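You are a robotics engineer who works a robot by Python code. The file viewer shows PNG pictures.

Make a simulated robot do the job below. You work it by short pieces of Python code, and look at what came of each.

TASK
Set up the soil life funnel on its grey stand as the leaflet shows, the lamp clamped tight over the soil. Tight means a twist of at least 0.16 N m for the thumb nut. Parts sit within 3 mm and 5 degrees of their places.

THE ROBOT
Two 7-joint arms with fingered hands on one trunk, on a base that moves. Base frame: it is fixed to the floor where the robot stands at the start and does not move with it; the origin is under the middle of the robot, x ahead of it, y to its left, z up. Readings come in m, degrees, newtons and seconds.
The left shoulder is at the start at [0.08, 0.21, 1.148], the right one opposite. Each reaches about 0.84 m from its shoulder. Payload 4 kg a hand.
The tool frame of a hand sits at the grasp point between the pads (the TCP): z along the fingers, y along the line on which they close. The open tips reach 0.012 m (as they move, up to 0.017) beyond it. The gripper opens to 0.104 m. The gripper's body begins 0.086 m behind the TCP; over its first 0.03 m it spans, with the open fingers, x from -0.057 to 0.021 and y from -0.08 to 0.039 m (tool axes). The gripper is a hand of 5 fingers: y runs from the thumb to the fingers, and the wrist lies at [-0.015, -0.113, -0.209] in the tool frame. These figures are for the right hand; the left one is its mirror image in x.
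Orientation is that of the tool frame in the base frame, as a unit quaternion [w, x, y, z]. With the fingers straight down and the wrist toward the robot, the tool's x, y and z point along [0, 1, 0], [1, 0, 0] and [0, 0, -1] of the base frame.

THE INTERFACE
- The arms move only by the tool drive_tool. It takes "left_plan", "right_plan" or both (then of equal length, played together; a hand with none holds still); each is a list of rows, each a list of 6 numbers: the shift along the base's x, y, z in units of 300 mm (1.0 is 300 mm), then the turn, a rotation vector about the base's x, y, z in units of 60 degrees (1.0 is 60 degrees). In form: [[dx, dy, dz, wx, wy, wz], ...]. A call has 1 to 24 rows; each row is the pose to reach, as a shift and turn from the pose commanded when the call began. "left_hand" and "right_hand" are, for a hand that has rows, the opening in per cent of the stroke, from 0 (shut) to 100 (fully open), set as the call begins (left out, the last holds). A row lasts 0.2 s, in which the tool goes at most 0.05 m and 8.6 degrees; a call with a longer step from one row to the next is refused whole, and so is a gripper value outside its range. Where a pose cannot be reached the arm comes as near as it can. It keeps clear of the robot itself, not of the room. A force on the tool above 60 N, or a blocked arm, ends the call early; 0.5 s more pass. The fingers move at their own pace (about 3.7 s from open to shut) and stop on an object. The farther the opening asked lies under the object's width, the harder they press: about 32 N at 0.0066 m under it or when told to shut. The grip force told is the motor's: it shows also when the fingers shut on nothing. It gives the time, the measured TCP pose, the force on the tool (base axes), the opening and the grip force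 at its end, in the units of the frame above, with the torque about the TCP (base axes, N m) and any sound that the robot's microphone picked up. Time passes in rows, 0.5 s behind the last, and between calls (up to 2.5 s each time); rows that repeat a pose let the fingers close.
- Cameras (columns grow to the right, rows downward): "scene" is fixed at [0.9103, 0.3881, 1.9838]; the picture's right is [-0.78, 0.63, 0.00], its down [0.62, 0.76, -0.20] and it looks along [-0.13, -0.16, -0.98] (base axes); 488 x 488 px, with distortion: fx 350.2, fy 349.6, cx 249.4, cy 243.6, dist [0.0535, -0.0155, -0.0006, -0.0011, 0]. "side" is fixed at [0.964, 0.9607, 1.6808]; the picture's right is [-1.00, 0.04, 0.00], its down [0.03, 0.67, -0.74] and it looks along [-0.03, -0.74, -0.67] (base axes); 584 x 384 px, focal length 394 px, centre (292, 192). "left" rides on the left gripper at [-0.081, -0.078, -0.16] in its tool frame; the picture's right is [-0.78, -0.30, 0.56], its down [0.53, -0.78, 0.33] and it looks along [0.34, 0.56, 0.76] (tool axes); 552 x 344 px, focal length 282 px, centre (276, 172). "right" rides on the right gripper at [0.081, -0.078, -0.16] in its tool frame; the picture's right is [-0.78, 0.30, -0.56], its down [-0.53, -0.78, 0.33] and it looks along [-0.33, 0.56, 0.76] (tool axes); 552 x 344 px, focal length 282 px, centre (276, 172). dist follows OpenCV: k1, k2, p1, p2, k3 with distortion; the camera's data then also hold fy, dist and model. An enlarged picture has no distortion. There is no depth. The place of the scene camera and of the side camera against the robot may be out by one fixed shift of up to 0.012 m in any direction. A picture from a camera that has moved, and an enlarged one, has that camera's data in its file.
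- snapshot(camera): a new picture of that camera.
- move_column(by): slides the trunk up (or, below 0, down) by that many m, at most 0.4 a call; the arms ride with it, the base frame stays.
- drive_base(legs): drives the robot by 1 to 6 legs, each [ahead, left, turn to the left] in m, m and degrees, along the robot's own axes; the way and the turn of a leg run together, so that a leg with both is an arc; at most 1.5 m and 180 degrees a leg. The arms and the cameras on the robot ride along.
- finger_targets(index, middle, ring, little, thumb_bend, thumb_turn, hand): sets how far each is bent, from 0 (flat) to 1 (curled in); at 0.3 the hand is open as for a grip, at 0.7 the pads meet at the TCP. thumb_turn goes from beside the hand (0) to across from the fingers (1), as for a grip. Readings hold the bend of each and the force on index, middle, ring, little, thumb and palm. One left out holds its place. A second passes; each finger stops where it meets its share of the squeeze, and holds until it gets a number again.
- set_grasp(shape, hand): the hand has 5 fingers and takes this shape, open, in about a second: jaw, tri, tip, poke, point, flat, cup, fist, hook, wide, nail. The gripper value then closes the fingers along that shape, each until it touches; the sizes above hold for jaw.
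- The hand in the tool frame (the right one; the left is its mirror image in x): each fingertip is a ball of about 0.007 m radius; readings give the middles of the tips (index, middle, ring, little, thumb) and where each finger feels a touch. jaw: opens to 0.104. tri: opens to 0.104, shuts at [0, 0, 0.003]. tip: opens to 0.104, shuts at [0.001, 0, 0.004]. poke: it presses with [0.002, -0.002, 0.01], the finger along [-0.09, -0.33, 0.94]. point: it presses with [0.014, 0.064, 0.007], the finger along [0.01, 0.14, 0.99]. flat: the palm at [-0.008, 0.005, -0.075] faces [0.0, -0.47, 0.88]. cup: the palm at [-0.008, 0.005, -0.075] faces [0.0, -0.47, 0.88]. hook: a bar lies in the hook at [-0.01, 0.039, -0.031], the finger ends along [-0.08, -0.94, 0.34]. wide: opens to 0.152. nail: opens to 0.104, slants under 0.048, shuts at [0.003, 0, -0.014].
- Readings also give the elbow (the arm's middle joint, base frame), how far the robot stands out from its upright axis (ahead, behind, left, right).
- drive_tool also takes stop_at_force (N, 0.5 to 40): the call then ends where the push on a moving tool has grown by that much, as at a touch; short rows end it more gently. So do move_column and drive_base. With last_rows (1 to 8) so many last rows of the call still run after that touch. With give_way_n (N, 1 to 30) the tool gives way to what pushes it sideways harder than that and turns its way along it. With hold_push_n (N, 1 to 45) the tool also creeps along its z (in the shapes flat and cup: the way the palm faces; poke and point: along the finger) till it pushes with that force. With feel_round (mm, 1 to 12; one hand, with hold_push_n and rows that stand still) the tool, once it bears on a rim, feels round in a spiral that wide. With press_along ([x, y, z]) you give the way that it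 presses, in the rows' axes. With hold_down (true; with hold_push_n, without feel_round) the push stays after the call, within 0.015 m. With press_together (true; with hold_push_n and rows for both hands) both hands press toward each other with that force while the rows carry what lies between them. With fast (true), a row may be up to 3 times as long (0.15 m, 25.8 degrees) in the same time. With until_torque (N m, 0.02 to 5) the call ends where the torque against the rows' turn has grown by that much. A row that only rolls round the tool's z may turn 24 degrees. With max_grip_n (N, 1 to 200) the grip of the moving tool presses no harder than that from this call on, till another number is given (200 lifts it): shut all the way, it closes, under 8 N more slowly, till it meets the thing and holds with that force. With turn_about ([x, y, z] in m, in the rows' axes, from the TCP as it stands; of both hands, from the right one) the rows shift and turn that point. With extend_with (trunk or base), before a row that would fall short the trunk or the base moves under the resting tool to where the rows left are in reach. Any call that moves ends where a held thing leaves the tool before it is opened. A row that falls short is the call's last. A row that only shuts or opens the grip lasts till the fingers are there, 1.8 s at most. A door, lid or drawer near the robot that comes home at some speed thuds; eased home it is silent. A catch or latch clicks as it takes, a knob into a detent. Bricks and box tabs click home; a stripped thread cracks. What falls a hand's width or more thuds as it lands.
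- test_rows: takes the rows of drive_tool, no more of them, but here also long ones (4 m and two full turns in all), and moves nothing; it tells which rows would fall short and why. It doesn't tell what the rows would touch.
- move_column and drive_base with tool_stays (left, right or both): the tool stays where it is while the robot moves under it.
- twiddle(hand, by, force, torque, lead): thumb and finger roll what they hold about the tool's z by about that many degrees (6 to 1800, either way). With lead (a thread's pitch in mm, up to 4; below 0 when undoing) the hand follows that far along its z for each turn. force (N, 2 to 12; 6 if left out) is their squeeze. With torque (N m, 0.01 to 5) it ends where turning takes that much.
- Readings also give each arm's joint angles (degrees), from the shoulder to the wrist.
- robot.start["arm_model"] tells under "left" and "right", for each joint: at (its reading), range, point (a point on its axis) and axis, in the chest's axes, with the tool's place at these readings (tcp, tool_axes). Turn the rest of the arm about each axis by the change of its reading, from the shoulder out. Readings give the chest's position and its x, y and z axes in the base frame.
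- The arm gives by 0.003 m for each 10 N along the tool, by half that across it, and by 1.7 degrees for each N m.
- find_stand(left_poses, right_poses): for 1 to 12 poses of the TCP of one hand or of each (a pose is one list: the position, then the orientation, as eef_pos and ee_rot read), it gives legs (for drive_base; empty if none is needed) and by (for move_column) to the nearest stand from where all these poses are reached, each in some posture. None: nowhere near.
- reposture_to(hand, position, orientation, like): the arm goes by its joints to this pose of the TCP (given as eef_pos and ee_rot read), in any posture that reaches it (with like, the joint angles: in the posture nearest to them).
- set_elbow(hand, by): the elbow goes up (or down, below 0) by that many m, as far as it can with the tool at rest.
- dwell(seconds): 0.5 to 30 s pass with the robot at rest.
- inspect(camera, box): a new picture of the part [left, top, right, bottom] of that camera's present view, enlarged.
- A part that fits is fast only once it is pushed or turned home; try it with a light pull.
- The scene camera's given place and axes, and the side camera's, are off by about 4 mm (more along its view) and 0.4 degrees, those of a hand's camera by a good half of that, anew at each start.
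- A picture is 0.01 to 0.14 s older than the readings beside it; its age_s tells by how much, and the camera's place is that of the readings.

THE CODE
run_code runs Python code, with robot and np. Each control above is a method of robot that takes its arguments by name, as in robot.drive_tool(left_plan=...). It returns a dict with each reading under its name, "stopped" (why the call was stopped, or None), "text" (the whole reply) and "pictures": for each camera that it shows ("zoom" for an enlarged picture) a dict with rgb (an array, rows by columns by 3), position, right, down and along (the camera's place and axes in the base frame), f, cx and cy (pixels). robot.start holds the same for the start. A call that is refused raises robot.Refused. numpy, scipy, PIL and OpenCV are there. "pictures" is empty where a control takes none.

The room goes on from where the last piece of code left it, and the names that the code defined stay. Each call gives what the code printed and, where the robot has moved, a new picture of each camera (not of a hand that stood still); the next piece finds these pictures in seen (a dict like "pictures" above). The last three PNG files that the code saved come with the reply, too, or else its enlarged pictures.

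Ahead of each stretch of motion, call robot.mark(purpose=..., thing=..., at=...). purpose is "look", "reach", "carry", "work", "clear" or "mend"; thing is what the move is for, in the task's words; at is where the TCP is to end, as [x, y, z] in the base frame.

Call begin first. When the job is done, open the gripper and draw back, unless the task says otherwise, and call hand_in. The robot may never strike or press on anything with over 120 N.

Request:
begin()

```text
The code runs in /workdir/runs/start0.
time: 0.0
left_eef_pos: [0.444, 0.387, 1.2381]
left_ee_rot: [0.0, 0.707, 0.707, -0.001]
left_contact_force: [0.0, 0.6, -0.3]
left_wrist_torque: [0.01, -0.02, -0.01]
left_gripper_width: 0.1036
left_finger_force: 0.1
left_shape: jaw
left_bend: [0.3, 0.3, 0.3, 0.3, 0.3, 0.97]
left_finger forces: [0.1, 0.0, 0.0, 0.0, 0.0, 0.0]
left_fingertips: [[-0.0067, 0.0582, 0.0027], [0.0114, 0.0597, 0.0036], [0.0282, 0.0609, 0.0004], [0.0437, 0.057, -0.0188], [-0.0006, -0.0595, 0.0022]]
left_joint angles: [64.0, 100.9, -29.8, 80.2, 78.2, -115.4, 13.5]
left_elbow: [0.2036, 0.4823, 1.188]
right_eef_pos: [0.5785, -0.1224, 1.2402]
right_ee_rot: [0.0, 0.708, 0.707, -0.001]
right_contact_force: [0.8, -0.3, -0.3]
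right_wrist_torque: [-0.02, 0.0, 0.0]
right_gripper_width: 0.1038
right_finger_force: 0.0
right_shape: jaw
right_bend: [0.3, 0.3, 0.3, 0.3, 0.3, 0.97]
right_finger forces: [0.0, 0.0, 0.0, 0.0, 0.0, 0.1]
right_fingertips: [[0.0059, 0.058, 0.0028], [-0.011, 0.0588, 0.0042], [-0.0285, 0.0589, 0.0012], [-0.0424, 0.0576, -0.018], [-0.0002, -0.0588, 0.0015]]
right_joint angles: [-26.3, 100.0, 24.5, 62.6, -42.3, -115.5, -12.2]
right_elbow: [0.3443, -0.0697, 1.1834]
trunk travel left (down, up): [-0.523, 0.317]
robot x, y, heading: [0.0034, 0.0003, -0.0]
stands out: [0.655, 0.27, 0.548, 0.295]
chest position: [0.0039, 0.0021, 1.1464]
chest axes: [[1.0, 0.0, -0.0028], [0.0, 1.0, -0.0014], [0.0028, 0.0014, 1.0]]
at 0 s; pictures: scene, right, left, side
```

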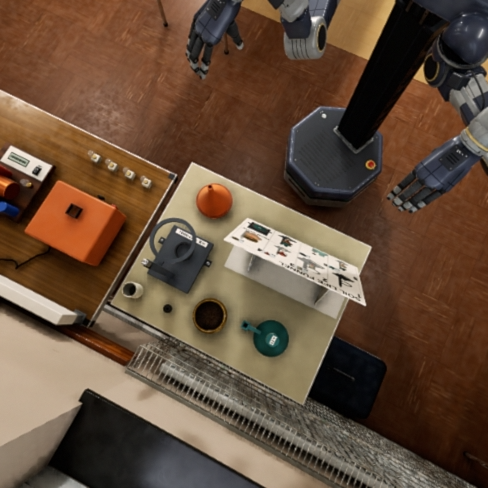

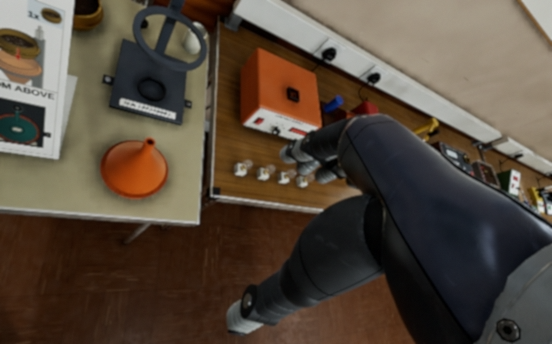

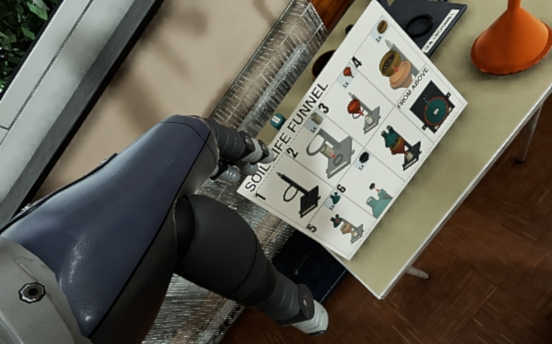

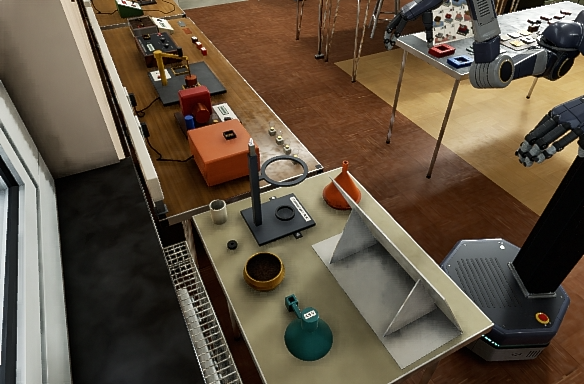

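```python
from PIL import Image
import cv2
print(robot.start.keys())
print(robot.start['arm_model'])
for k,v in robot.start['pictures'].items():
    print(k,{a:b for a,b in v.items() if a!='rgb'})
r=robot.inspect(camera='left',box=[230,0,480,270])
z=r['pictures']['zoom']; print(z['rgb'].shape,{a:b for a,b in z.items() if a!='rgb'})
Image.fromarray(z['rgb']).save('a.png')
```

```text
dict_keys(['stopped', 'text', 'time', 'left_eef_pos', 'left_ee_rot', 'left_contact_force', 'left_wrist_torque', 'left_gripper_width', 'left_finger_force', 'left_shape', 'left_bend', 'left_finger forces', 'left_fingertips', 'left_joint angles', 'left_elbow', 'right_eef_pos', 'right_ee_rot', 'right_contact_force', 'right_wrist_torque', 'right_gripper_width', 'right_finger_force', 'right_shape', 'right_bend', 'right_finger forces', 'right_fingertips', 'right_joint angles', 'right_elbow', 'trunk travel left (down, up)', 'robot x, y, heading', 'stands out', 'chest position', 'chest axes', 'pictures', 'arm_model'])
{'left': {'at': [64.0, 100.89, -29.81, 80.24, 78.19, -115.38, 13.46], 'range': [[-107.0, 107.0], [-66.0, 124.0], [-147.0, 147.0], [2.0, 147.0], [-164.0, 164.0], [-115.0, 115.0], [-172.0, 172.0]], 'point': [[0.0766, 0.2083, 0.0706], [0.0768, 0.2084, 0.0006], [0.1155, 0.2878, 0.0178], [0.1984, 0.4804, 0.041], [0.2334, 0.4415, 0.1239], [0.3232, 0.3983, 0.3019], [0.3656, 0.3984, 0.2461]], 'axis': [[-0.0028, -0.0014, 1.0], [0.8988, -0.4384, 0.0019], [-0.43, -0.8823, -0.1914], [0.8223, -0.2953, -0.4864], [-0.4401, 0.2116, -0.8726], [-0.1847, -0.9724, -0.1426], [-0.6052, -0.0018, 0.796]], 'slides': [False, False, False, False, False, False, False], 'tcp': [0.4376, 0.3838, 0.0931], 'tool_axes': [[-0.0005, 1.0, 0.0018], [1.0, 0.0005, 0.0043], [0.0043, 0.0018, -1.0]]}, 'right': {'at': [-26.27, 100.03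, 24.51, 62.56, -42.35, -115.5, -12.24], 'range': [[-107.0, 107.0], [-66.0, 124.0], [-147.0, 147.0], [2.0, 147.0], [-164.0, 164.0], [-115.0, 115.0], [-172.0, 172.0]], 'point': [[0.0766, -0.2117, 0.07], [0.0768, -0.2116, 0.0], [0.1562, -0.1724, 0.016], [0.3408, -0.072, 0.0353], [0.3678, -0.1024, 0.1245], [0.4579, -0.1417, 0.3033], [0.5002, -0.1416, 0.2476]], 'axis': [[0.0028, 0.0014, -1.0], [0.4426, -0.8967, 0.0], [0.8825, 0.4356, 0.1772], [0.4687, -0.7834, -0.4083], [0.4413, -0.1928, 0.8764], [-0.1691, -0.977, -0.1297], [0.6054, 0.0009, -0.7959]], 'slides': [False, False, False, False, False, False, False], 'tcp': [0.5723, -0.1264, 0.0946], 'tool_axes': [[0.0003, 1.0, 0.0014], [1.0, -0.0003, 0.0045], [0.0045, 0.0014, -1.0]]}}
scene {'position': array([0.9103, 0.3881, 1.9838]), 'right': array([-0.7757,  0.631 ,  0.    ]), 'down': array([ 0.6178,  0.7594, -0.204 ]), 'along': array([-0.1287, -0.1583, -0.979 ]), 'f': 350.2, 'cx': 249.4, 'cy': 243.6, 'fy': 349.6, 'dist': array([ 0.0535, -0.0155, -0.0006, -0.0011,  0.    ]), 'model': 'radial', 'age_s': 0.029}
right {'position': array([ 0.5008, -0.043 ,  1.4002]), 'right': array([ 0.2967, -0.7764,  0.556 ]), 'down': array([-0.7772, -0.5346, -0.3319]), 'along': array([ 0.555 , -0.3336, -0.7621]), 'f': 281.8, 'cx': 276.0, 'cy': 172.0, 'age_s': 0.043}
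left {'position': array([0.3659, 0.3068, 1.3977]), 'right': array([-0.2952, -0.7771, -0.556 ]), 'down': array([-0.7782,  0.5331, -0.3319]), 'along': array([ 0.5543,  0.3347, -0.762 ]), 'f': 281.8, 'cx': 276.0, 'cy': 172.0, 'age_s': 0.031}
side {'position': array([0.964 , 0.9607, 1.6808]), 'right': array([-0.999 ,  0.0443,  0.    ]), 'down': array([ 0.0299,  0.6735, -0.7386]), 'along': array([-0.0327, -0.7379, -0.6741]), 'f': 394.5, 'cx': 292.0, 'cy': 192.0, 'age_s': 0.025}
(344, 552, 3) {'position': array([0.3659, 0.3068, 1.3977]), 'right': array([-0.2952, -0.7771, -0.556 ]), 'down': array([-0.7782,  0.5331, -0.3319]), 'along': array([ 0.5543,  0.3347, -0.762 ]), 'f': 359.1, 'cx': 200.4, 'cy': 219.1, 'age_s': 0.031}
at 0 s; pictures: a.png
```

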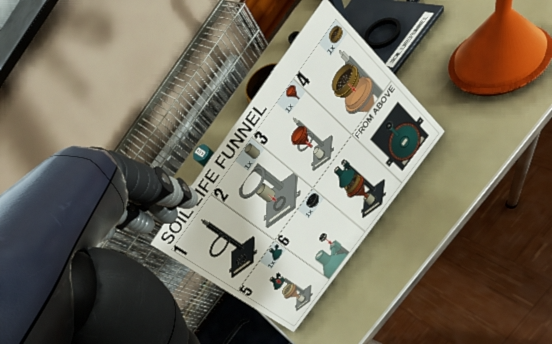

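```python
def K(p): return np.array([[p['f'],0,p['cx']],[0,p.get('fy',p['f']),p['cy']],[0,0,1.]])
def zoom(cam,box):
    return robot.inspect(camera=cam,box=[int(b) for b in box])['pictures']['zoom']
def mosaic(cam,base,box,scale=6):
    H,W=base['rgb'].shape[:2]
    tw,th=W/6,H/6
    out=np.zeros((int((box[3]-box[1])*scale),int((box[2]-box[0])*scale),3),np.float32); wt=np.zeros(out.shape[:2],np.float32)
    Kb=K(base); S=np.array([[scale,0,-box[0]*scale],[0,scale,-box[1]*scale],[0,0,1.]])
    nx=int(np.ceil((box[2]-box[0])/(tw*.9))); ny=int(np.ceil((box[3]-box[1])/(th*.9)))
    for x in np.linspace(box[0],max(box[0],box[2]-tw),nx):
        for y in np.linspace(box[1],max(box[1],box[3]-th),ny):
            z=zoom(cam,[x,y,min(W,x+tw+1),min(H,y+th+1)])
            M=S@Kb@np.linalg.inv(K(z))
            im=cv2.warpPerspective(z['rgb'].astype(np.float32),M,out.shape[1::-1],flags=cv2.INTER_LINEAR)
            m=cv2.warpPerspective(np.ones(z['rgb'].shape[:2],np.float32),M,out.shape[1::-1],flags=cv2.INTER_LINEAR)
            out+=im; wt+=m
    out=(out/np.maximum(wt,1e-3)[...,None]).clip(0,255).astype(np.uint8)
    Km=S@Kb
    return dict(rgb=out,position=z['position'],right=z['right'],down=z['down'],along=z['along'],f=Km[0,0],fy=Km[1,1],cx=Km[0,2],cy=Km[1,2])
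P0=robot.start['pictures']
ml=mosaic('left',P0['left'],[230,0,480,270])
src=(np.array([[238,190],[375,-3],[468,103],[350,260]],np.float32)-[230,0])*6
Hh=cv2.getPerspectiveTransform(src.astype(np.float32),np.array([[0,0],[1500,0],[1500,1060],[0,1060]],np.float32))
lf=cv2.warpPerspective(ml['rgb'],Hh,(1500,1060),flags=cv2.INTER_CUBIC)
Image.fromarray(lf).save('leaf.png')
```

```text
at 0 s; pictures: leaf.png
```

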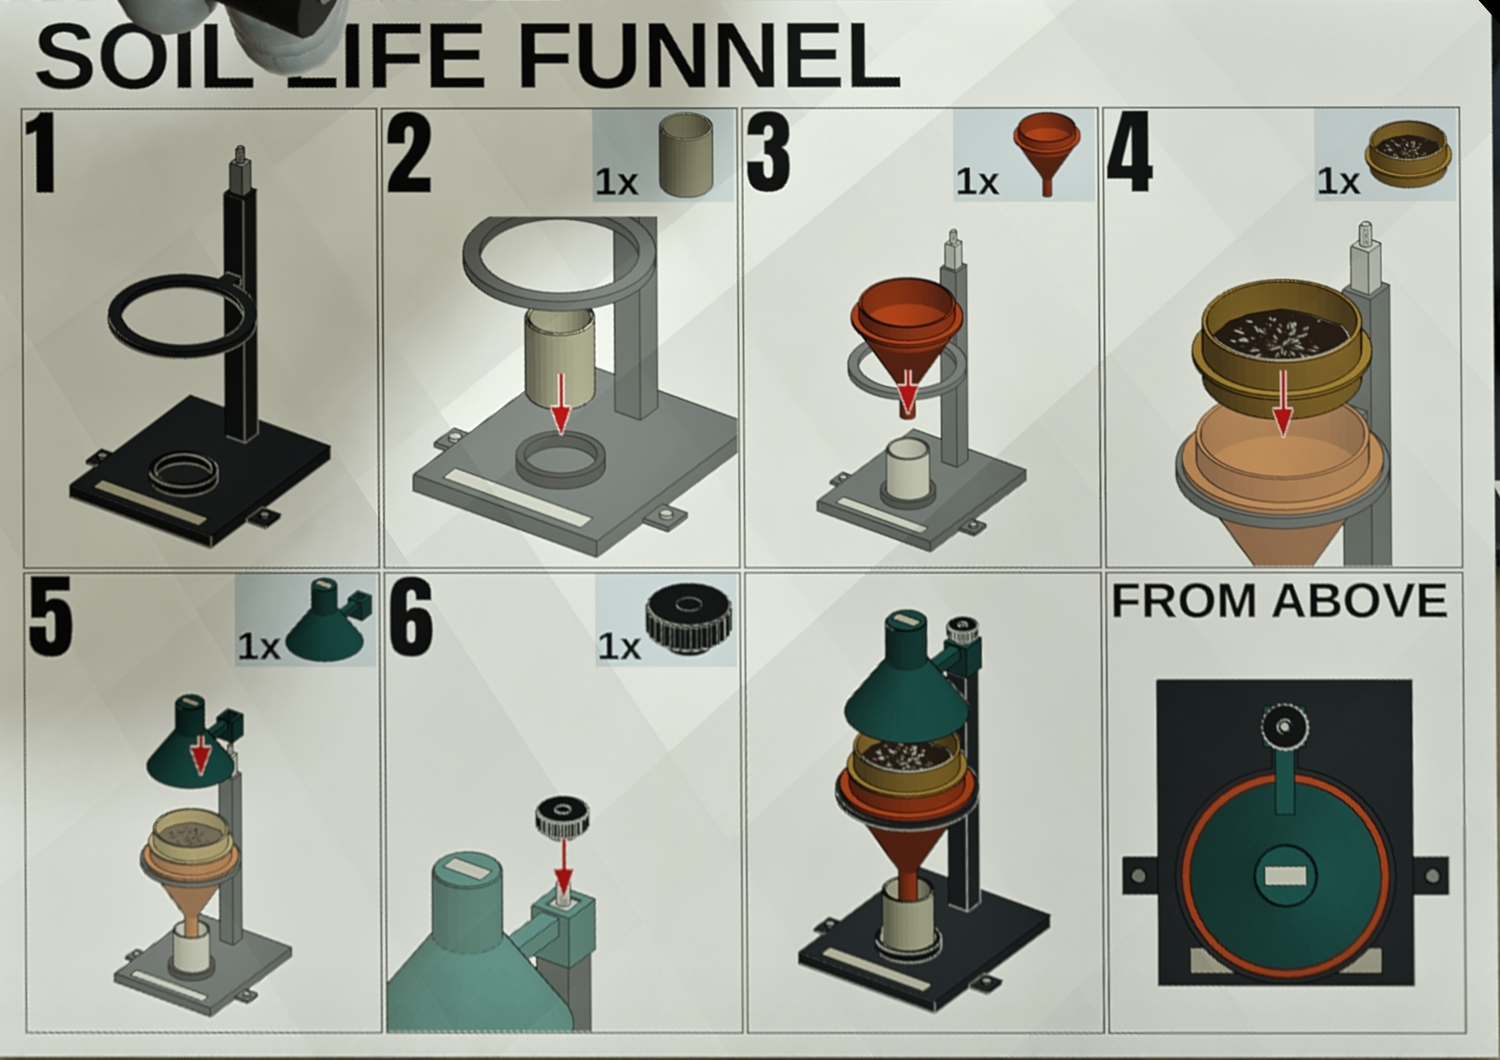

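```python
ms=mosaic('scene',P0['scene'],[100,155,380,410])
md=mosaic('side',P0['side'],[180,125,500,384])
mr=mosaic('right',P0['right'],[0,0,240,230])
Image.fromarray(ms['rgb']).save('ms.png');Image.fromarray(md['rgb']).save('md.png');Image.fromarray(mr['rgb']).save('mr.png')
```

```text
at 0 s; pictures: ms.png, md.png, mr.png
```

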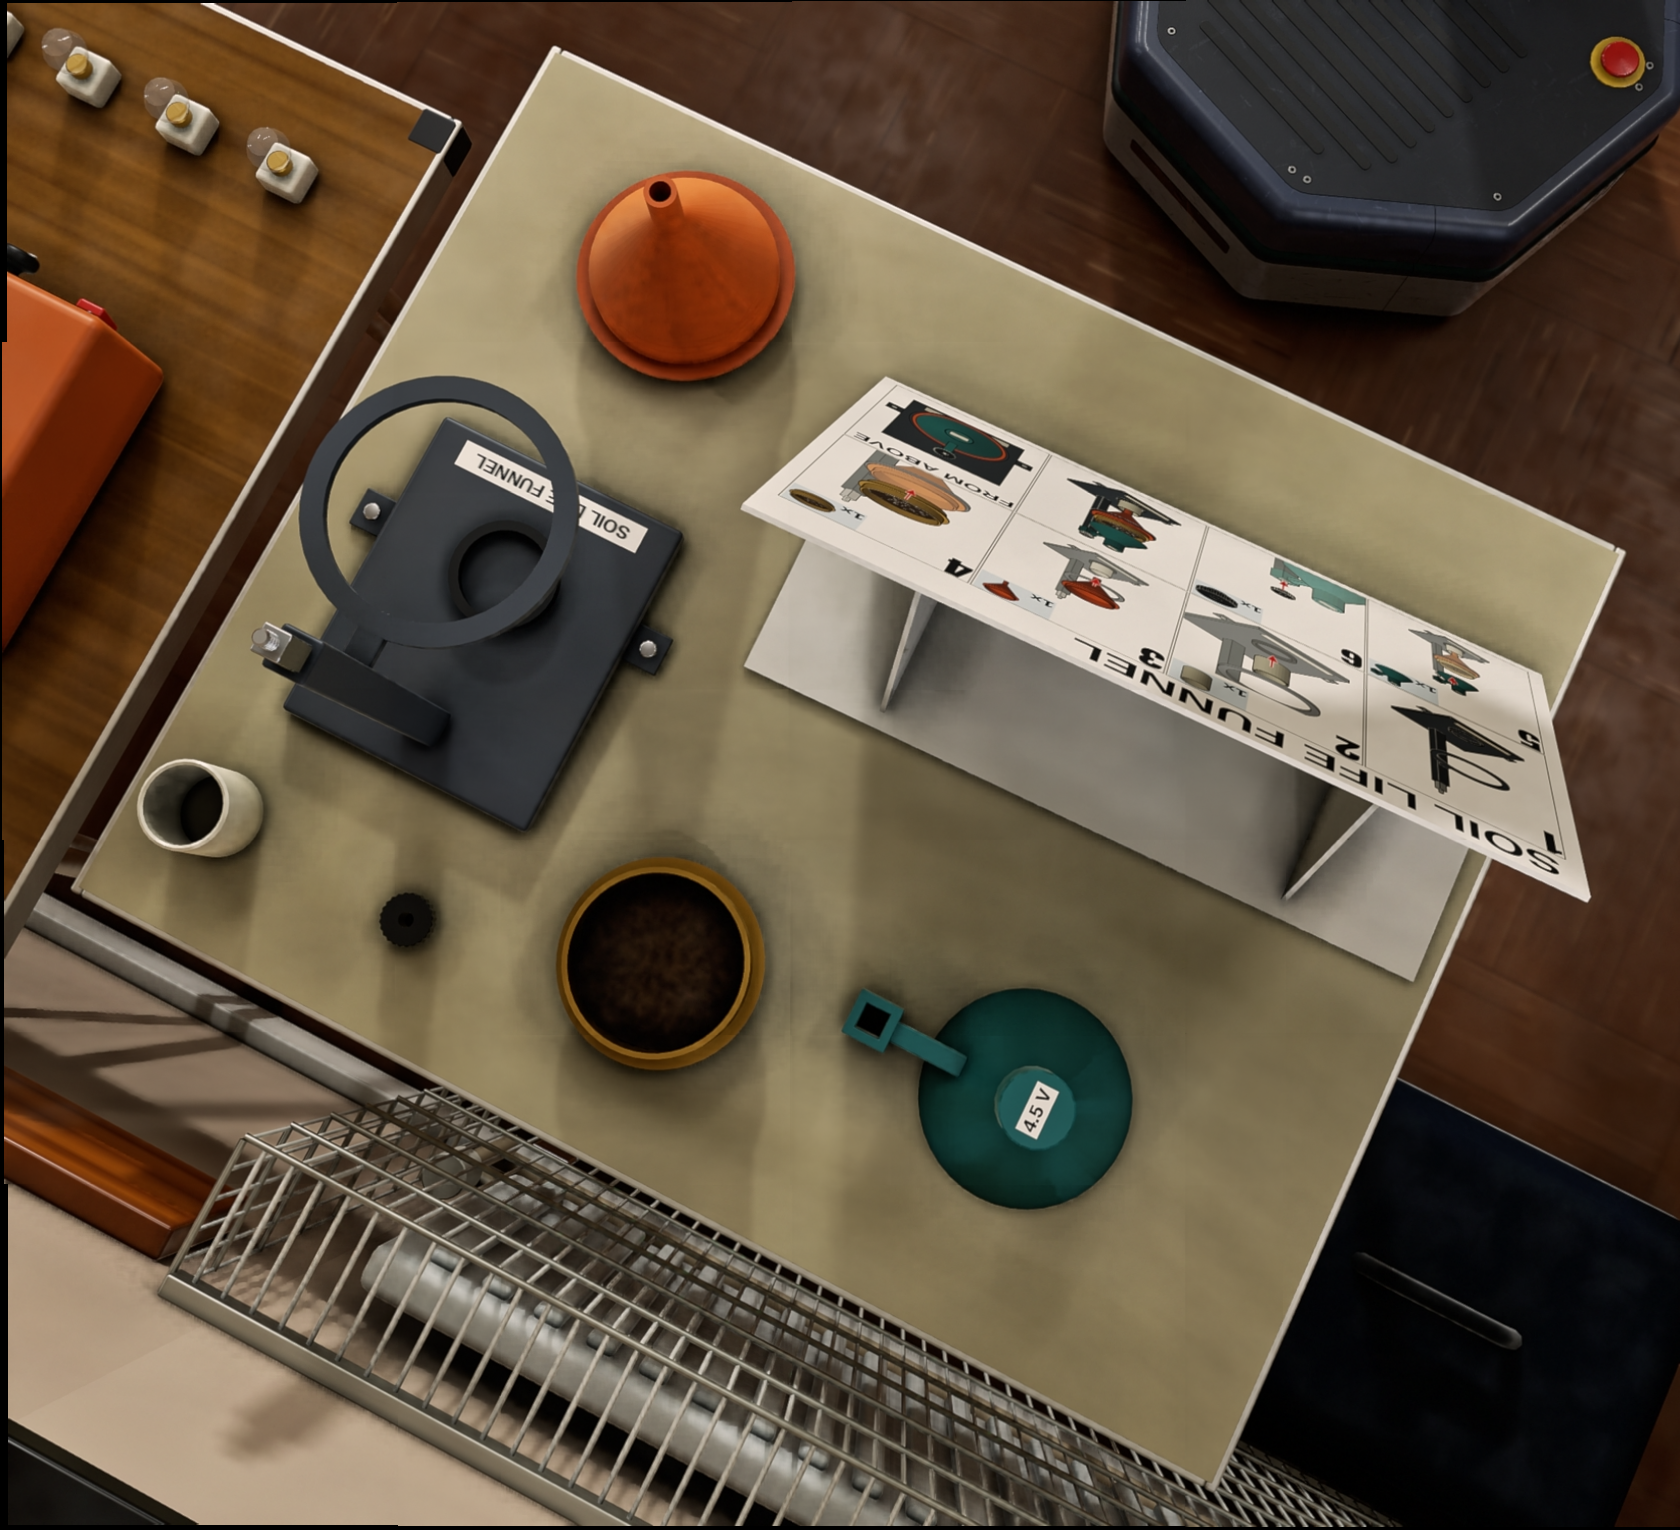

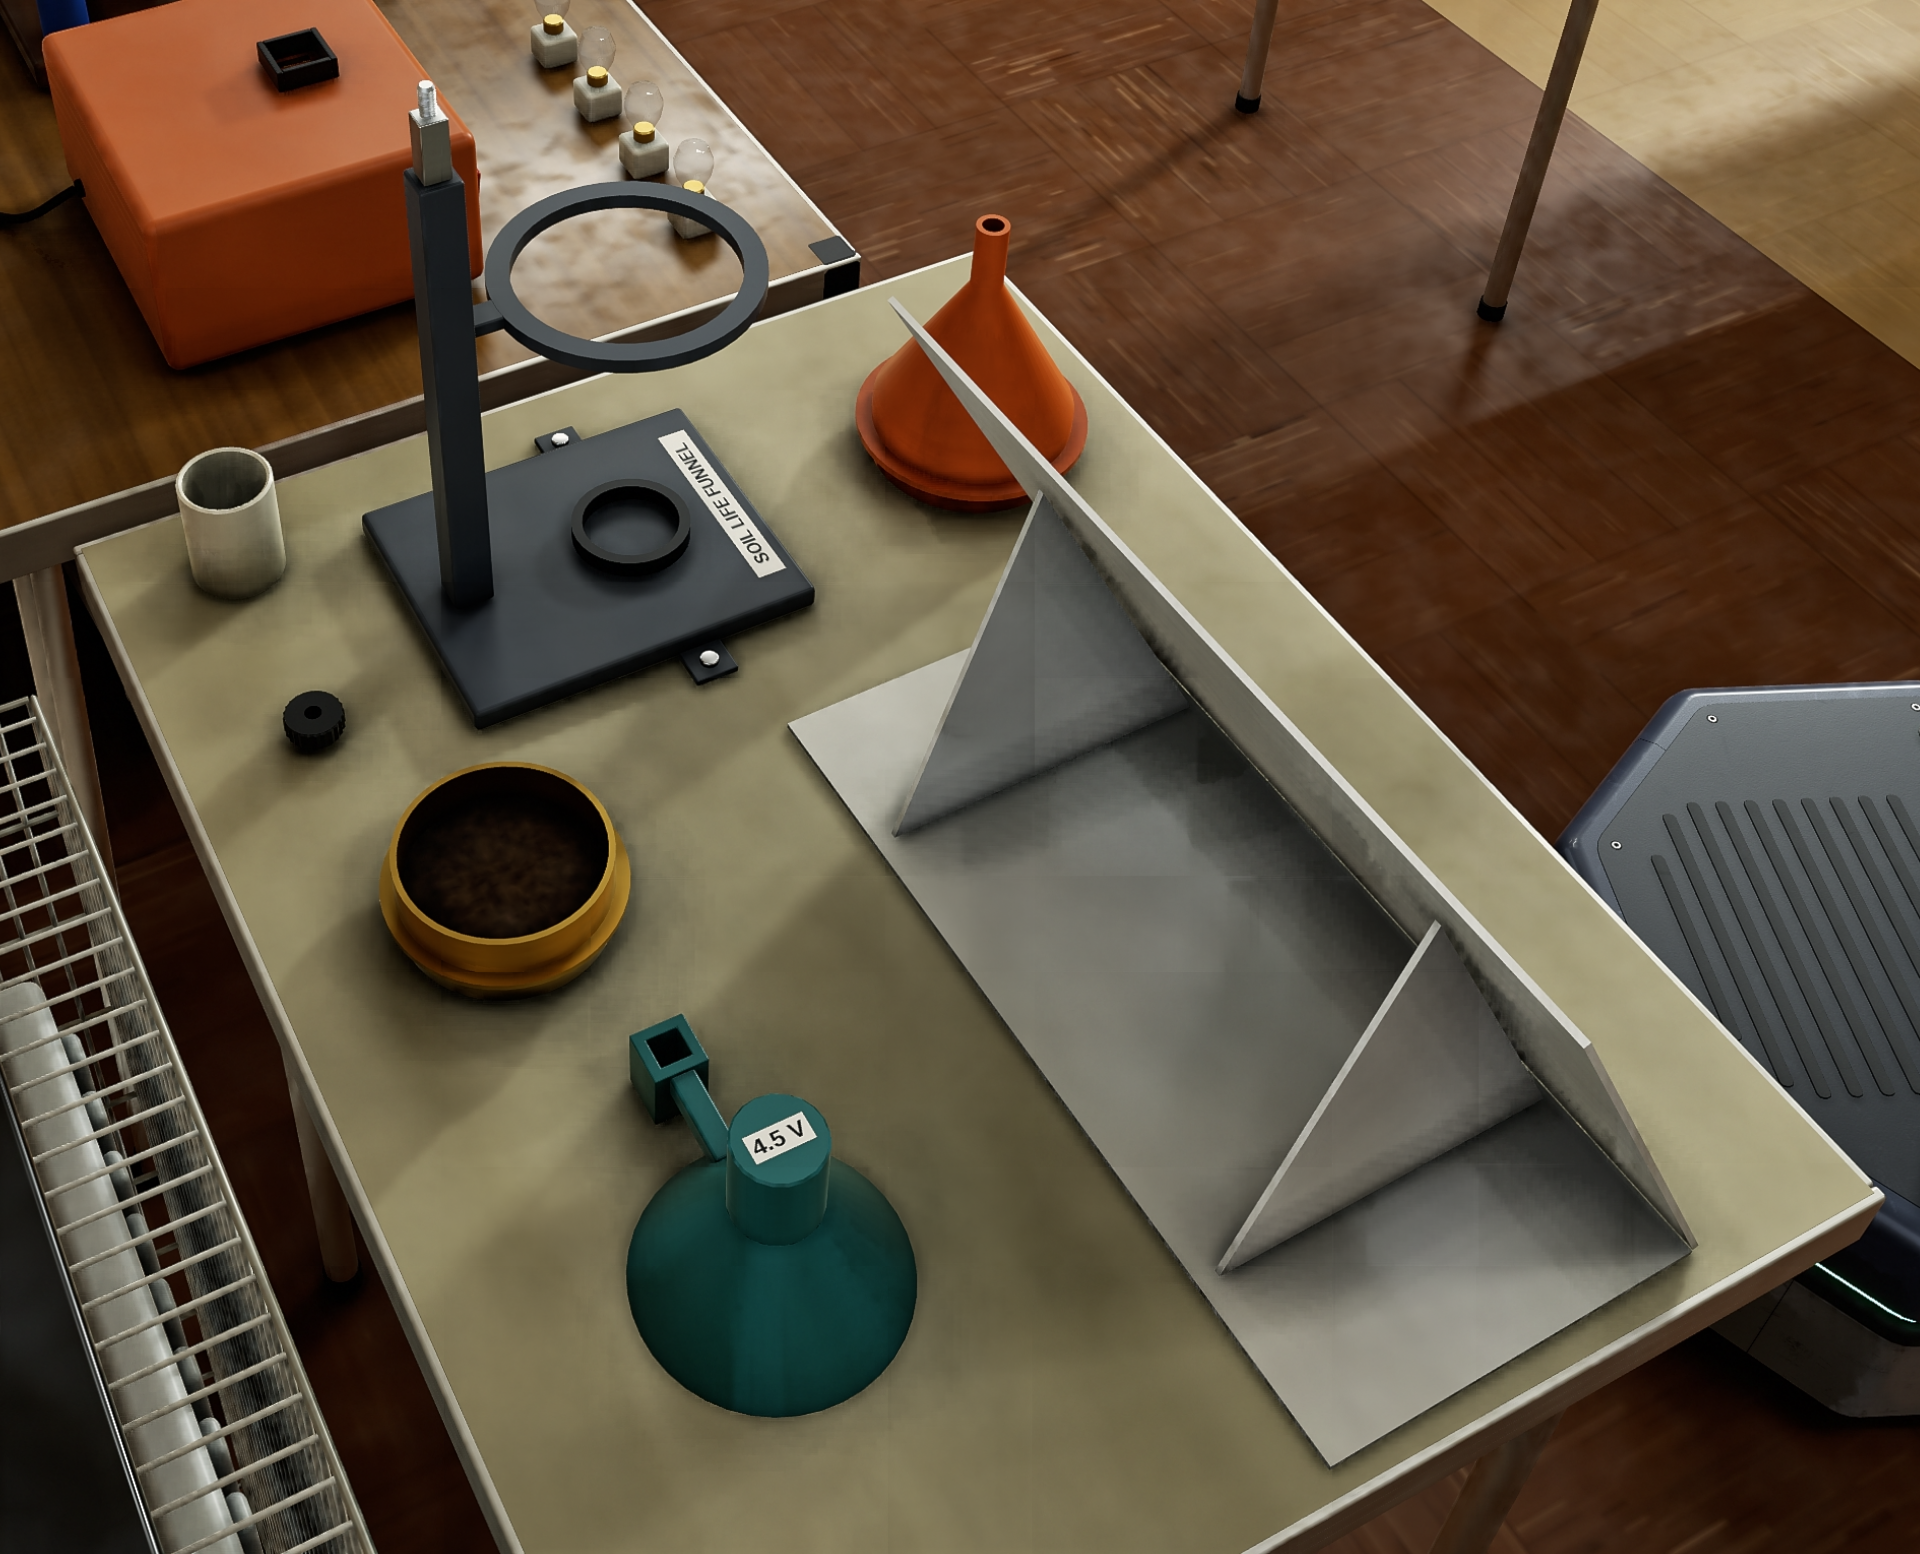

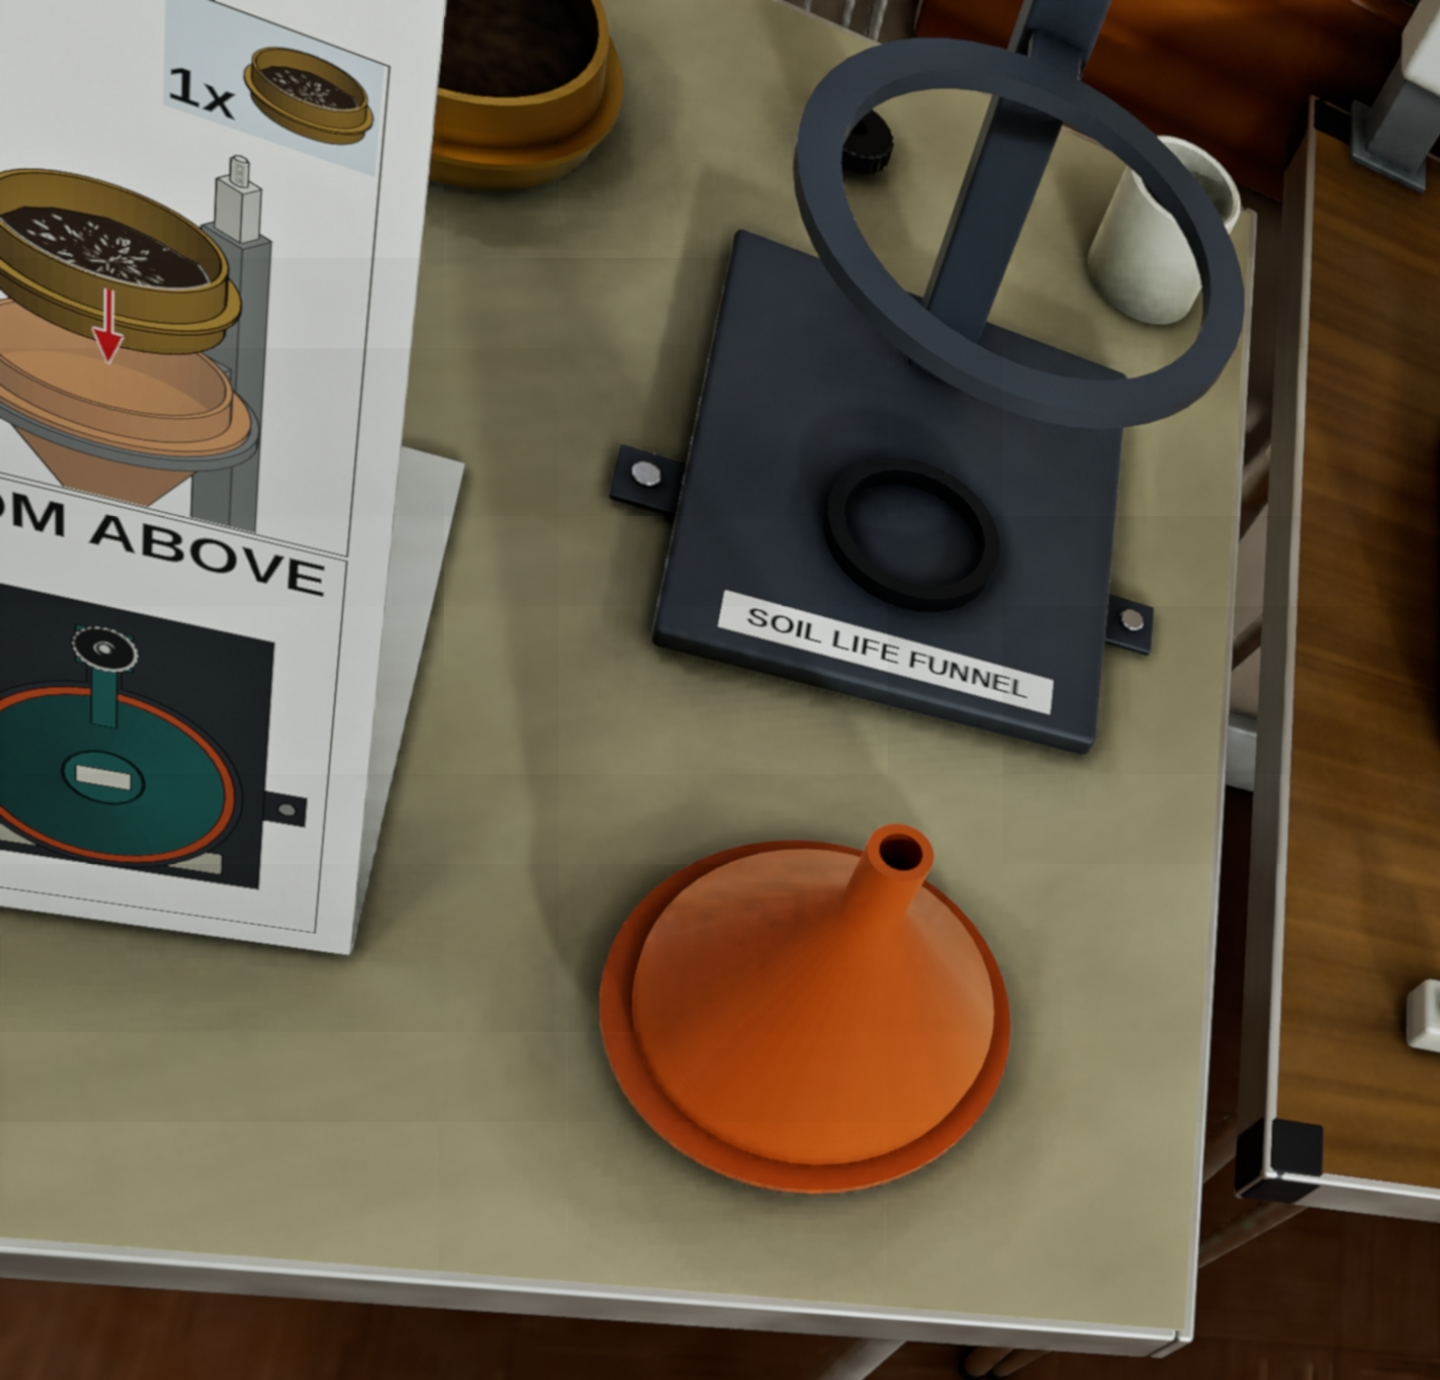

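```python
ml2=mosaic('left',P0['left'],[300,0,552,160])
Image.fromarray(ml2['rgb']).save('ml2.png')
```

```text
at 0 s; pictures: ml2.png
```

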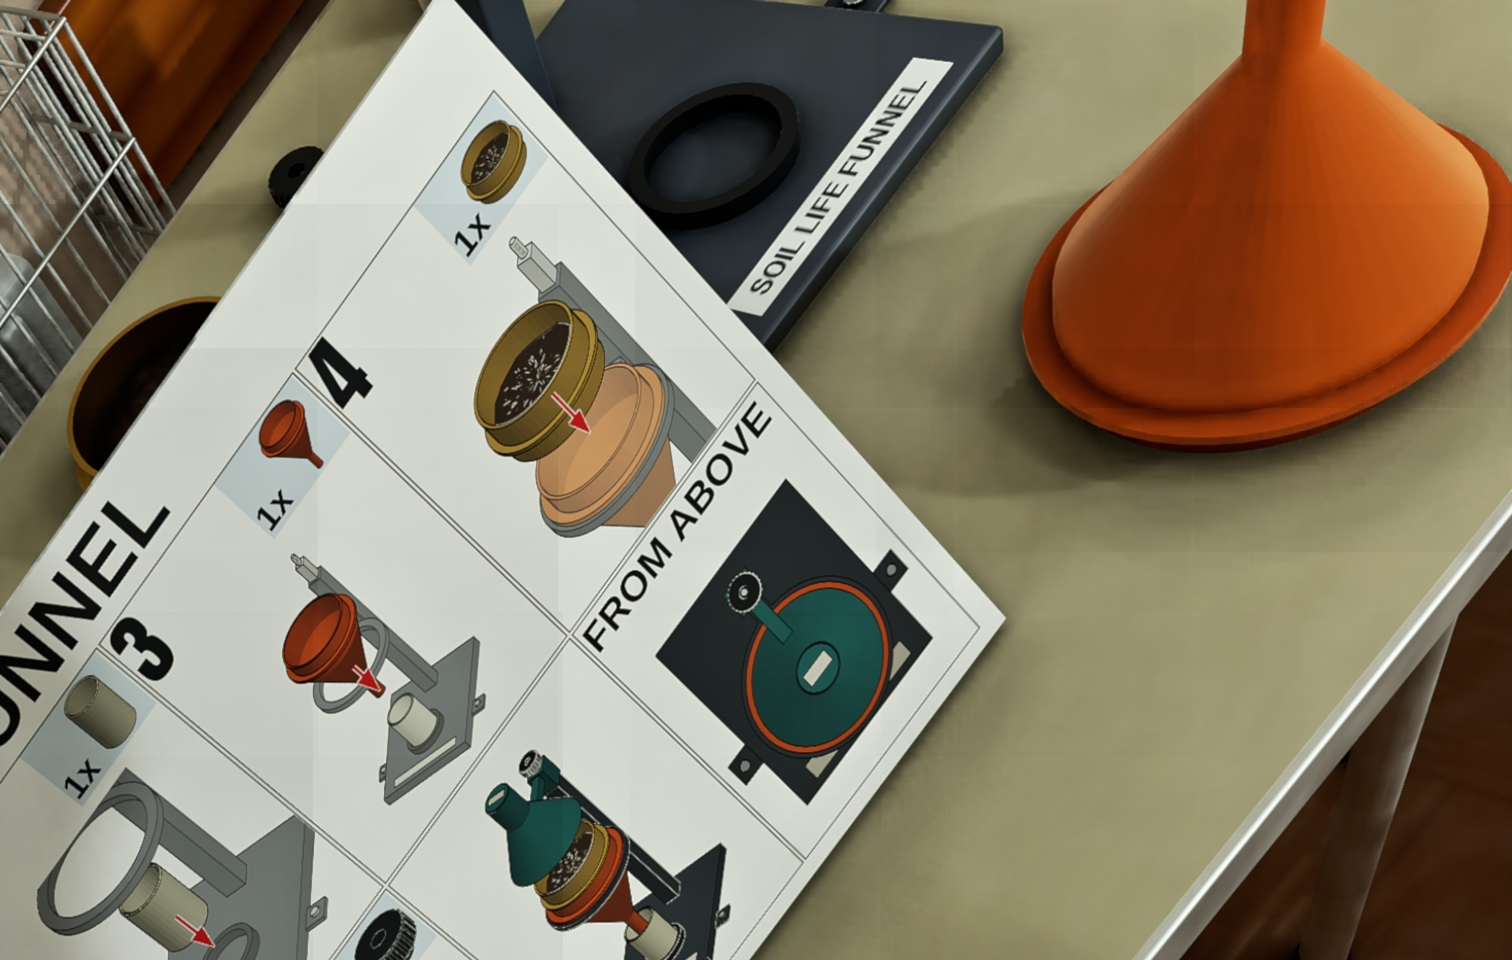

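```python
from scipy.spatial.transform import Rotation as Rot, Slerp
from scipy.optimize import least_squares
np.set_printoptions(precision=4,suppress=True,linewidth=160)
def Rc(p):
    R=np.array([p['right'],p['down'],p['along']],float)
    u,s,vt=np.linalg.svd(R); return u@vt
def proj(p,X):
    X=np.asarray(X,float); c=(X-p['position'])@Rc(p).T
    return np.stack([p['f']*c[...,0]/c[...,2]+p['cx'],p.get('fy',p['f'])*c[...,1]/c[...,2]+p['cy']],-1)
def ray(p,uv):
    d=np.array([(uv[0]-p['cx'])/p['f'],(uv[1]-p['cy'])/p.get('fy',p['f']),1])@Rc(p); return d/np.linalg.norm(d)
def onz(p,uv,z):
    d=ray(p,uv); return p['position']+d*(z-p['position'][2])/d[2]
def tri(obs):
    A=np.zeros((3,3));b=np.zeros(3)
    for p,uv in obs:
        d=ray(p,uv);M=np.eye(3)-np.outer(d,d);A+=M;b+=M@p['position']
    X=np.linalg.solve(A,b)
    return X,[np.round(proj(p,X)-uv,1) for p,uv in obs]
def adj(p,d):
    q=dict(p); R=Rc(p)@Rot.from_rotvec(d[3:]).as_matrix().T
    q['position']=p['position']+d[:3]; q['right'],q['down'],q['along']=R; return q
C={'s':ms,'d':md,'r':mr,'l':ml2}
F={'spout':dict(s=(660,190),d=(993,225),r=(901,853)),
'scrL':dict(s=(648,648),d=(710,657),r=(646,473)),
'scrR':dict(s=(372,510),d=(560,438),r=(1132,620)),
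'lTL':dict(s=(636,552),d=(761,578),r=(724,590)),
'lBL':dict(s=(649,528),d=(785,569),r=(717,627),l=(762,316)),
'lBR':dict(s=(468,441),d=(682,430),r=(1051,714),l=(953,63)),
'lTR':dict(s=(455,465),d=(658,437),r=(1053,680),l=(914,57)),
'lfbase':dict(s=(744,665),d=(788,726),r=(464,464)),
'lfTR':dict(s=(741,505),d=(893,298)),
'lfBR':dict(s=(886,377),r=(351,954),l=(1006,619)),
'lfTL':dict(s=(1590,897),d=(1590,1044)),
'lfbase2':dict(s=(1413,980),d=(1331,1466)),
'stud':dict(s=(260,637),d=(426,86)),
'nut':dict(s=(406,919),d=(313,712),l=(298,173)),
'lamp':dict(s=(1037,1109),d=(779,1138)),
'sock':dict(s=(872,1020),d=(669,1046)),
'tabFR':dict(s=(76,889),d=(78,549),r=(1253,211)),
'tabNL':dict(s=(1620,551),d=(1876,1190)),
'frm':dict(s=(1048,455),l=(805,858)),
}
names=list(F)
X0=np.array([tri([(C[c],uv) for c,uv in F[n].items()])[0] for n in names])
for n in names: print(n,*tri([(C[c],uv) for c,uv in F[n].items()]))
def unpack(x):
    sh=x[:3]; d={c:x[3+6*i:9+6*i].copy() for i,c in enumerate('sdrl')}
    dd={c:d[c].copy() for c in d}
    dd['s'][:3]+=sh; dd['d'][:3]+=sh
    return sh,d,dd,x[27:].reshape(-1,3)
def res(x):
    sh,d,dd,X=unpack(x); r=list(sh/0.006)
    for c in 'sd': r+=list(d[c][:3]/0.004)+list(d[c][3:]/np.radians(.3))
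    for c in 'rl': r+=list(d[c][:3]/0.0015)+list(d[c][3:]/np.radians(.15))
    Q={c:adj(C[c],dd[c]) for c in C}
    for n,Xn in zip(names,X):
        for c,uv in F[n].items(): r+=list((proj(Q[c],Xn)-uv)/1.0)
    return np.array(r)
sol=least_squares(res,np.r_[np.zeros(27),X0.ravel()],x_scale=0.001,loss='soft_l1')
sh,d,dd,X=unpack(sol.x); print(sh); 
for c in d: print(c,dd[c][:3],np.degrees(dd[c][3:]))
Q={c:adj(C[c],dd[c]) for c in C}
for n in names: print(n,*tri([(Q[c],uv) for c,uv in F[n].items()]))
```

```text
spout [ 0.7515 -0.0092  0.9149] [array([-0.7,  4.2]), array([ 2.5, -2.2]), array([1.8, 2.9])]
scrL [0.9081 0.1543 0.7672] [array([-1.1,  1.9]), array([ 1.2, -1.3]), array([-1. ,  1.4])]
scrR [ 0.9841 -0.015   0.7659] [array([-0.8,  1.4]), array([-0.2, -1.9]), array([-2.3,  1.7])]
lTL [0.8788 0.1062 0.7742] [array([-1.1,  2.2]), array([ 0.9, -1.7]), array([-1.6,  1.9])]
lBL [0.864  0.0983 0.7709] [array([-1.8,  1.5]), array([ 3.5, -0.3]), array([0.7, 7.7]), array([-7.5, -2.8])]
lBR [ 0.9144 -0.0125  0.7699] [array([-1.5, -0. ]), array([1.4, 0.2]), array([-2.4,  7.4]), array([-7.7, -3.9])]
lTR [ 0.9285 -0.0056  0.7711] [array([-1. , -1.2]), array([0.9, 0.8]), array([-1.7,  7.2]), array([-8.6, -3.7])]
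lfbase [0.8711 0.1972 0.7625] [array([-1.2,  2.9]), array([ 1.8, -1.9]), array([-0.7,  2.2])]
lfTR [0.8328 0.1766 1.0216] [array([-0.9,  0.5]), array([1.1, 0. ])]
lfBR [0.6944 0.1131 0.7631] [array([0.4, 0.2]), array([-1.6,  7.8]), array([-6.5, -4.2])]
lfTL [0.6525 0.559  1.0276] [array([-7.2,  3.2]), array([11.6,  0. ])]
lfbase2 [0.6905 0.5769 0.7667] [array([-5.1,  2.7]), array([8.7, 0.5])]
stud [1.0335 0.1072 1.0908] [array([ 1.4, -0.9]), array([-1.6, -0.2])]
nut [1.1082 0.1889 0.7713] [array([-1.2, -3.5]), array([0.9, 4.2]), array([-2.5, -2.1])]
lamp [0.9007 0.4881 0.8692] [array([-2.8,  1.9]), array([4.6, 0.2])]
sock [0.9393 0.401  0.7976] [array([-1.7,  1.2]), array([2.7, 0.1])]
tabFR [1.2471 0.0553 0.7617] [array([-0.8, -1.4]), array([-3.8, -3.3]), array([-6. ,  1.6])]
tabNL [0.4278 0.4693 0.7598] [array([-6.8,  3. ]), array([11.1,  0.2])]
frm [0.6505 0.212  0.7661] [array([-0.1, -0.1]), array([-0.2,  0.1])]
[-0.003   0.0011  0.0004]
s [-0.0047  0.0003 -0.005 ] [-0.1444 -0.1093 -0.2644]
d [-0.0026  0.0024  0.0069] [-0.0332  0.1117 -0.0528]
r [ 0.0006 -0.0001 -0.0009] [-0.0211  0.2687  0.0244]
l [-0.0004  0.      0.0008] [-0.0365 -0.2139  0.0005]
spout [ 0.7469 -0.009   0.9197] [array([-0.4,  0.4]), array([0.7, 0. ]), array([ 0.4, -0. ])]
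scrL [0.9033 0.1525 0.7695] [array([0.4, 0.1]), array([0., 0.]), array([ 0.7, -0. ])]
scrR [ 0.9786 -0.0159  0.7692] [array([0.1, 0.3]), array([0.4, 0.1]), array([ 0.7, -0. ])]
lTL [0.874  0.1048 0.7771] [array([0.2, 0.1]), array([-0.4, -0.3]), array([-0.4,  0.3])]
lBL [0.8599 0.0981 0.7765] [array([-0.8,  0.7]), array([ 1.1, -0.5]), array([ 0.8, -0.4]), array([-0.1,  1.3])]
lBR [ 0.9097 -0.0119  0.7761] [array([-0.8, -0.4]), array([0.3, 0.4]), array([-0.9, -0.3]), array([ 0.1, -0.4])]
lTR [ 0.9237 -0.005   0.7772] [array([-0.2, -1.4]), array([-0.1,  1. ]), array([-0.1, -0.5]), array([-0.9, -0.1])]
lfbase [0.8665 0.1954 0.7646] [array([0.5, 0.8]), array([-0.2, -0.8]), array([0.3, 0.9])]
lfTR [0.8288 0.1774 1.0281] [array([ 0.8, -0.5]), array([-1.1, -0. ])]
lfBR [0.6925 0.1128 0.7671] [array([-0.4, -0.1]), array([-0.9, -0.2]), array([0.2, 0.2])]
lfTL [0.6492 0.5576 1.0296] [array([-0.2,  0.1]), array([0.3, 0. ])]
lfbase2 [0.6866 0.5751 0.7658] [array([ 0.1, -0.1]), array([-0.2, -0. ])]
stud [1.0284 0.1078 1.097 ] [array([ 0.1, -0.1]), array([-0.1, -0. ])]
nut [1.1035 0.189  0.7789] [array([-0.1, -0.4]), array([0.2, 0.8]), array([-0.2, -0.6])]
lamp [0.897  0.4853 0.8686] [array([-0.3,  0.2]), array([0.4, 0. ])]
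sock [0.9355 0.3982 0.7977] [array([ 0.2, -0.1]), array([-0.3, -0. ])]
tabFR [1.2418 0.0531 0.7625] [array([ 0.3, -0.3]), array([-1. , -0.7]), array([-0.8,  0.4])]
tabNL [0.4255 0.4693 0.7641] [array([ 0.1, -0. ]), array([-0.2, -0. ])]
frm [0.65   0.2123 0.7736] [array([0., 0.]), array([ 0.1, -0. ])]
at 0 s; pictures: none, as the robot has not moved
```

```python
from scipy.ndimage import map_coordinates, gaussian_filter
def circ(c,r,n=120,a0=0,a1=360,axis=None):
    t=np.radians(np.linspace(a0,a1,n,endpoint=False))
    if axis is None: u,v=np.array([1.,0,0]),np.array([0,1.,0])
    else:
        axis=np.array(axis,float)/np.linalg.norm(axis); u=np.array([1.,0,0]) if abs(axis[0])<.9 else np.array([0,1.,0]); u=u-axis*(u@axis); u/=np.linalg.norm(u); v=np.cross(axis,u)
    return np.asarray(c)+r*(np.cos(t)[:,None]*u+np.sin(t)[:,None]*v)
def edges(p,P,Pn,w):
    if 'g' not in p: p['g']=gaussian_filter(np.sqrt(p['rgb'].astype(np.float32)),(1,1,0))
    a=proj(p,P); b=proj(p,Pn); t=b-a; t/=np.linalg.norm(t,axis=1)[:,None]; nrm=np.c_[t[:,1],-t[:,0]]
    s=np.arange(-w,w+.01,.25); pts=a[:,None]+s[None,:,None]*nrm[:,None]
    v=np.stack([map_coordinates(p['g'][...,k],[pts[...,1],pts[...,0]],order=1,mode='nearest') for k in range(3)],-1)
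    g=np.linalg.norm(np.gradient(v,axis=1),axis=2); g=gaussian_filter(g,(0,2))*np.exp(-.5*(s/w)**2)
    i=g.argmax(1); ok=(i>0)&(i<len(s)-1)&(g.max(1)>0.03)
    return a+s[i][:,None]*nrm,nrm,ok
def fitcirc(views,c,r,ws=(5,3,2.5),fixz=False,fixxy=False,verbose=True):
    x=np.r_[c,r].astype(float)
    for w in ws:
        E=[]
        for v in views:
            p,a0,a1=v if isinstance(v,tuple) else (v,0,360)
            e,n,ok=edges(p,circ(x[:3],x[3],120,a0,a1),circ(x[:3],x[3],120,a0+.5,a1+.5),w); E.append((p,a0,a1,e,n,ok))
        def f(y): return np.concatenate([(((proj(p,circ(y[:3],y[3],120,a0,a1))-e)*n).sum(1))[ok] for p,a0,a1,e,n,ok in E]+[[(y[2]-c[2])*(1e6 if fixz else 1)],(y[:2]-c[:2])*(1e6 if fixxy else 1)])
        s=least_squares(f,x,x_scale=.001,loss='cauchy',f_scale=.7); x=s.x
    if verbose: print('c',x[:3],'dia %.4f'%(2*x[3]),'med res %.2f'%np.median(np.abs(s.fun)),len(s.fun))
    return x
def draw(p,curves,box=None,scale=1,col=(0,255,0)):
    im=p['rgb'].copy()
    if box is None: box=[0,0,im.shape[1],im.shape[0]]
    box=[int(b) for b in box]; box[0]=max(0,box[0]); box[1]=max(0,box[1])
    im=cv2.resize(im[box[1]:box[3],box[0]:box[2]],None,fx=scale,fy=scale,interpolation=cv2.INTER_CUBIC)
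    for P in curves:
        for u in (proj(p,np.atleast_2d(P))-box[:2]+.5)*scale-.5:
            if np.all(np.abs(u)<1e4): cv2.circle(im,(int(round(u[0])),int(round(u[1]))),1,col,-1)
    return im
S_,D_,R_,L_=Q['s'],Q['d'],Q['r'],Q['l']
G={}
def g0(a,b): return tri([(S_,a),(D_,b)])[0]
def rad(c,uv): return np.linalg.norm(onz(S_,uv,c[2])-c)
for n,a,b,e,vs in [('ring_o',(438,511),(626,271),(299,511),[S_,D_,R_]),('ring_i',(438,511),(626,271),(327,511),[S_,D_,R_]),
  ('seat_o',(503,575),(631,521),(449,575),[S_,D_,R_,L_]),('seat_i',(503,575),(631,521),(458,575),[S_,D_,R_,L_]),
  ('jar_o',(184,807),(225,480),(137,807),[S_,D_]),('jar_i',(184,807),(225,480),(144,807),[S_,D_]),
  ('sv_o',(656,963),(506,853),(561,963),[S_,D_]),('sv_i',(656,963),(506,853),(567,963),[S_,D_]),
  ('nut',(406,919),(313,712),(379,919),[S_,D_]),('lamp_top',(1037,1109),(779,1139),(998,1109),[S_,D_]),
  ('lamp_bot',(1025,1098),(772,1275),(918,1098),[S_,D_]),('spout',(660,190),(993,225),(644,190),[S_,D_,R_]),
  ('fl',(686,275),(972,420),(577,275),[S_,D_,R_,L_]),('cone',(684,269),(972,411),(589,269),[S_,R_,L_]),('svfl',(661,964),(505,884),(765,964),[S_,D_])]:
    c=g0(a,b); print(n,c,2*rad(c,e)); G[n]=fitcirc(vs,c,rad(c,e),ws=(3,2.5,2))
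cs=[circ(g[:3],g[3],60) for g in G.values()]
Image.fromarray(draw(D_,cs,[150,50,1150,1450])).save('a.png');Image.fromarray(draw(S_,cs,[100,150,1150,1250])).save('b.png')
```

```text
ring_o [0.942  0.0685 0.9586] 0.1385478238295826
c [0.9414 0.0685 0.961 ] dia 0.1382 med res 0.29 344
ring_i [0.942  0.0685 0.9586] 0.11066094724769994
c [0.9414 0.0691 0.9595] dia 0.1122 med res 0.56 260
seat_o [0.9416 0.0688 0.7863] 0.06309355883131412
c [0.9414 0.0685 0.7867] dia 0.0640 med res 0.25 457
seat_i [0.9416 0.0688 0.7863] 0.05268748902662864
c [0.9414 0.0685 0.7867] dia 0.0520 med res 0.24 452
jar_o [1.1522 0.0726 0.8296] 0.052059984451549544
c [1.1528 0.0703 0.8275] dia 0.0502 med res 0.06 240
jar_i [1.1522 0.0726 0.8296] 0.04442941951501634
c [1.1529 0.0702 0.8275] dia 0.0434 med res 0.09 243
sv_o [1.0065 0.2997 0.8065] 0.10542950947710593
c [1.0072 0.299  0.8081] dia 0.1031 med res 0.10 243
sv_i [1.0065 0.2997 0.8065] 0.0988655082961957
c [1.0065 0.3009 0.8083] dia 0.0995 med res 0.49 239
nut [1.1034 0.1894 0.78  ] 0.030300687983559248
c [1.1035 0.1895 0.7793] dia 0.0297 med res 0.24 243
lamp_top [0.897  0.4854 0.868 ] 0.03954459329575704
c [0.8971 0.485  0.8671] dia 0.0397 med res 0.24 243
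lamp_bot [0.897  0.4858 0.7626] 0.12031457551150834
c [0.8971 0.4854 0.7633] dia 0.1198 med res 0.20 231
spout [ 0.7469 -0.0091  0.9196] 0.016538876960465836
c [ 0.747  -0.0088  0.9198] dia 0.0179 med res 0.29 363
fl [ 0.7465 -0.0091  0.7802] 0.13115490968007468
c [ 0.7471 -0.0086  0.7816] dia 0.1313 med res 0.43 442
cone [ 0.7462 -0.0112  0.7851] 0.11325015392275106
c [ 0.7468 -0.0108  0.7859] dia 0.1141 med res 0.58 283
svfl [1.0074 0.3001 0.7835] 0.11552539875511986
c [1.0075 0.2989 0.783 ] dia 0.1161 med res 0.15 234
at 0 s; pictures: a.png, b.png
```

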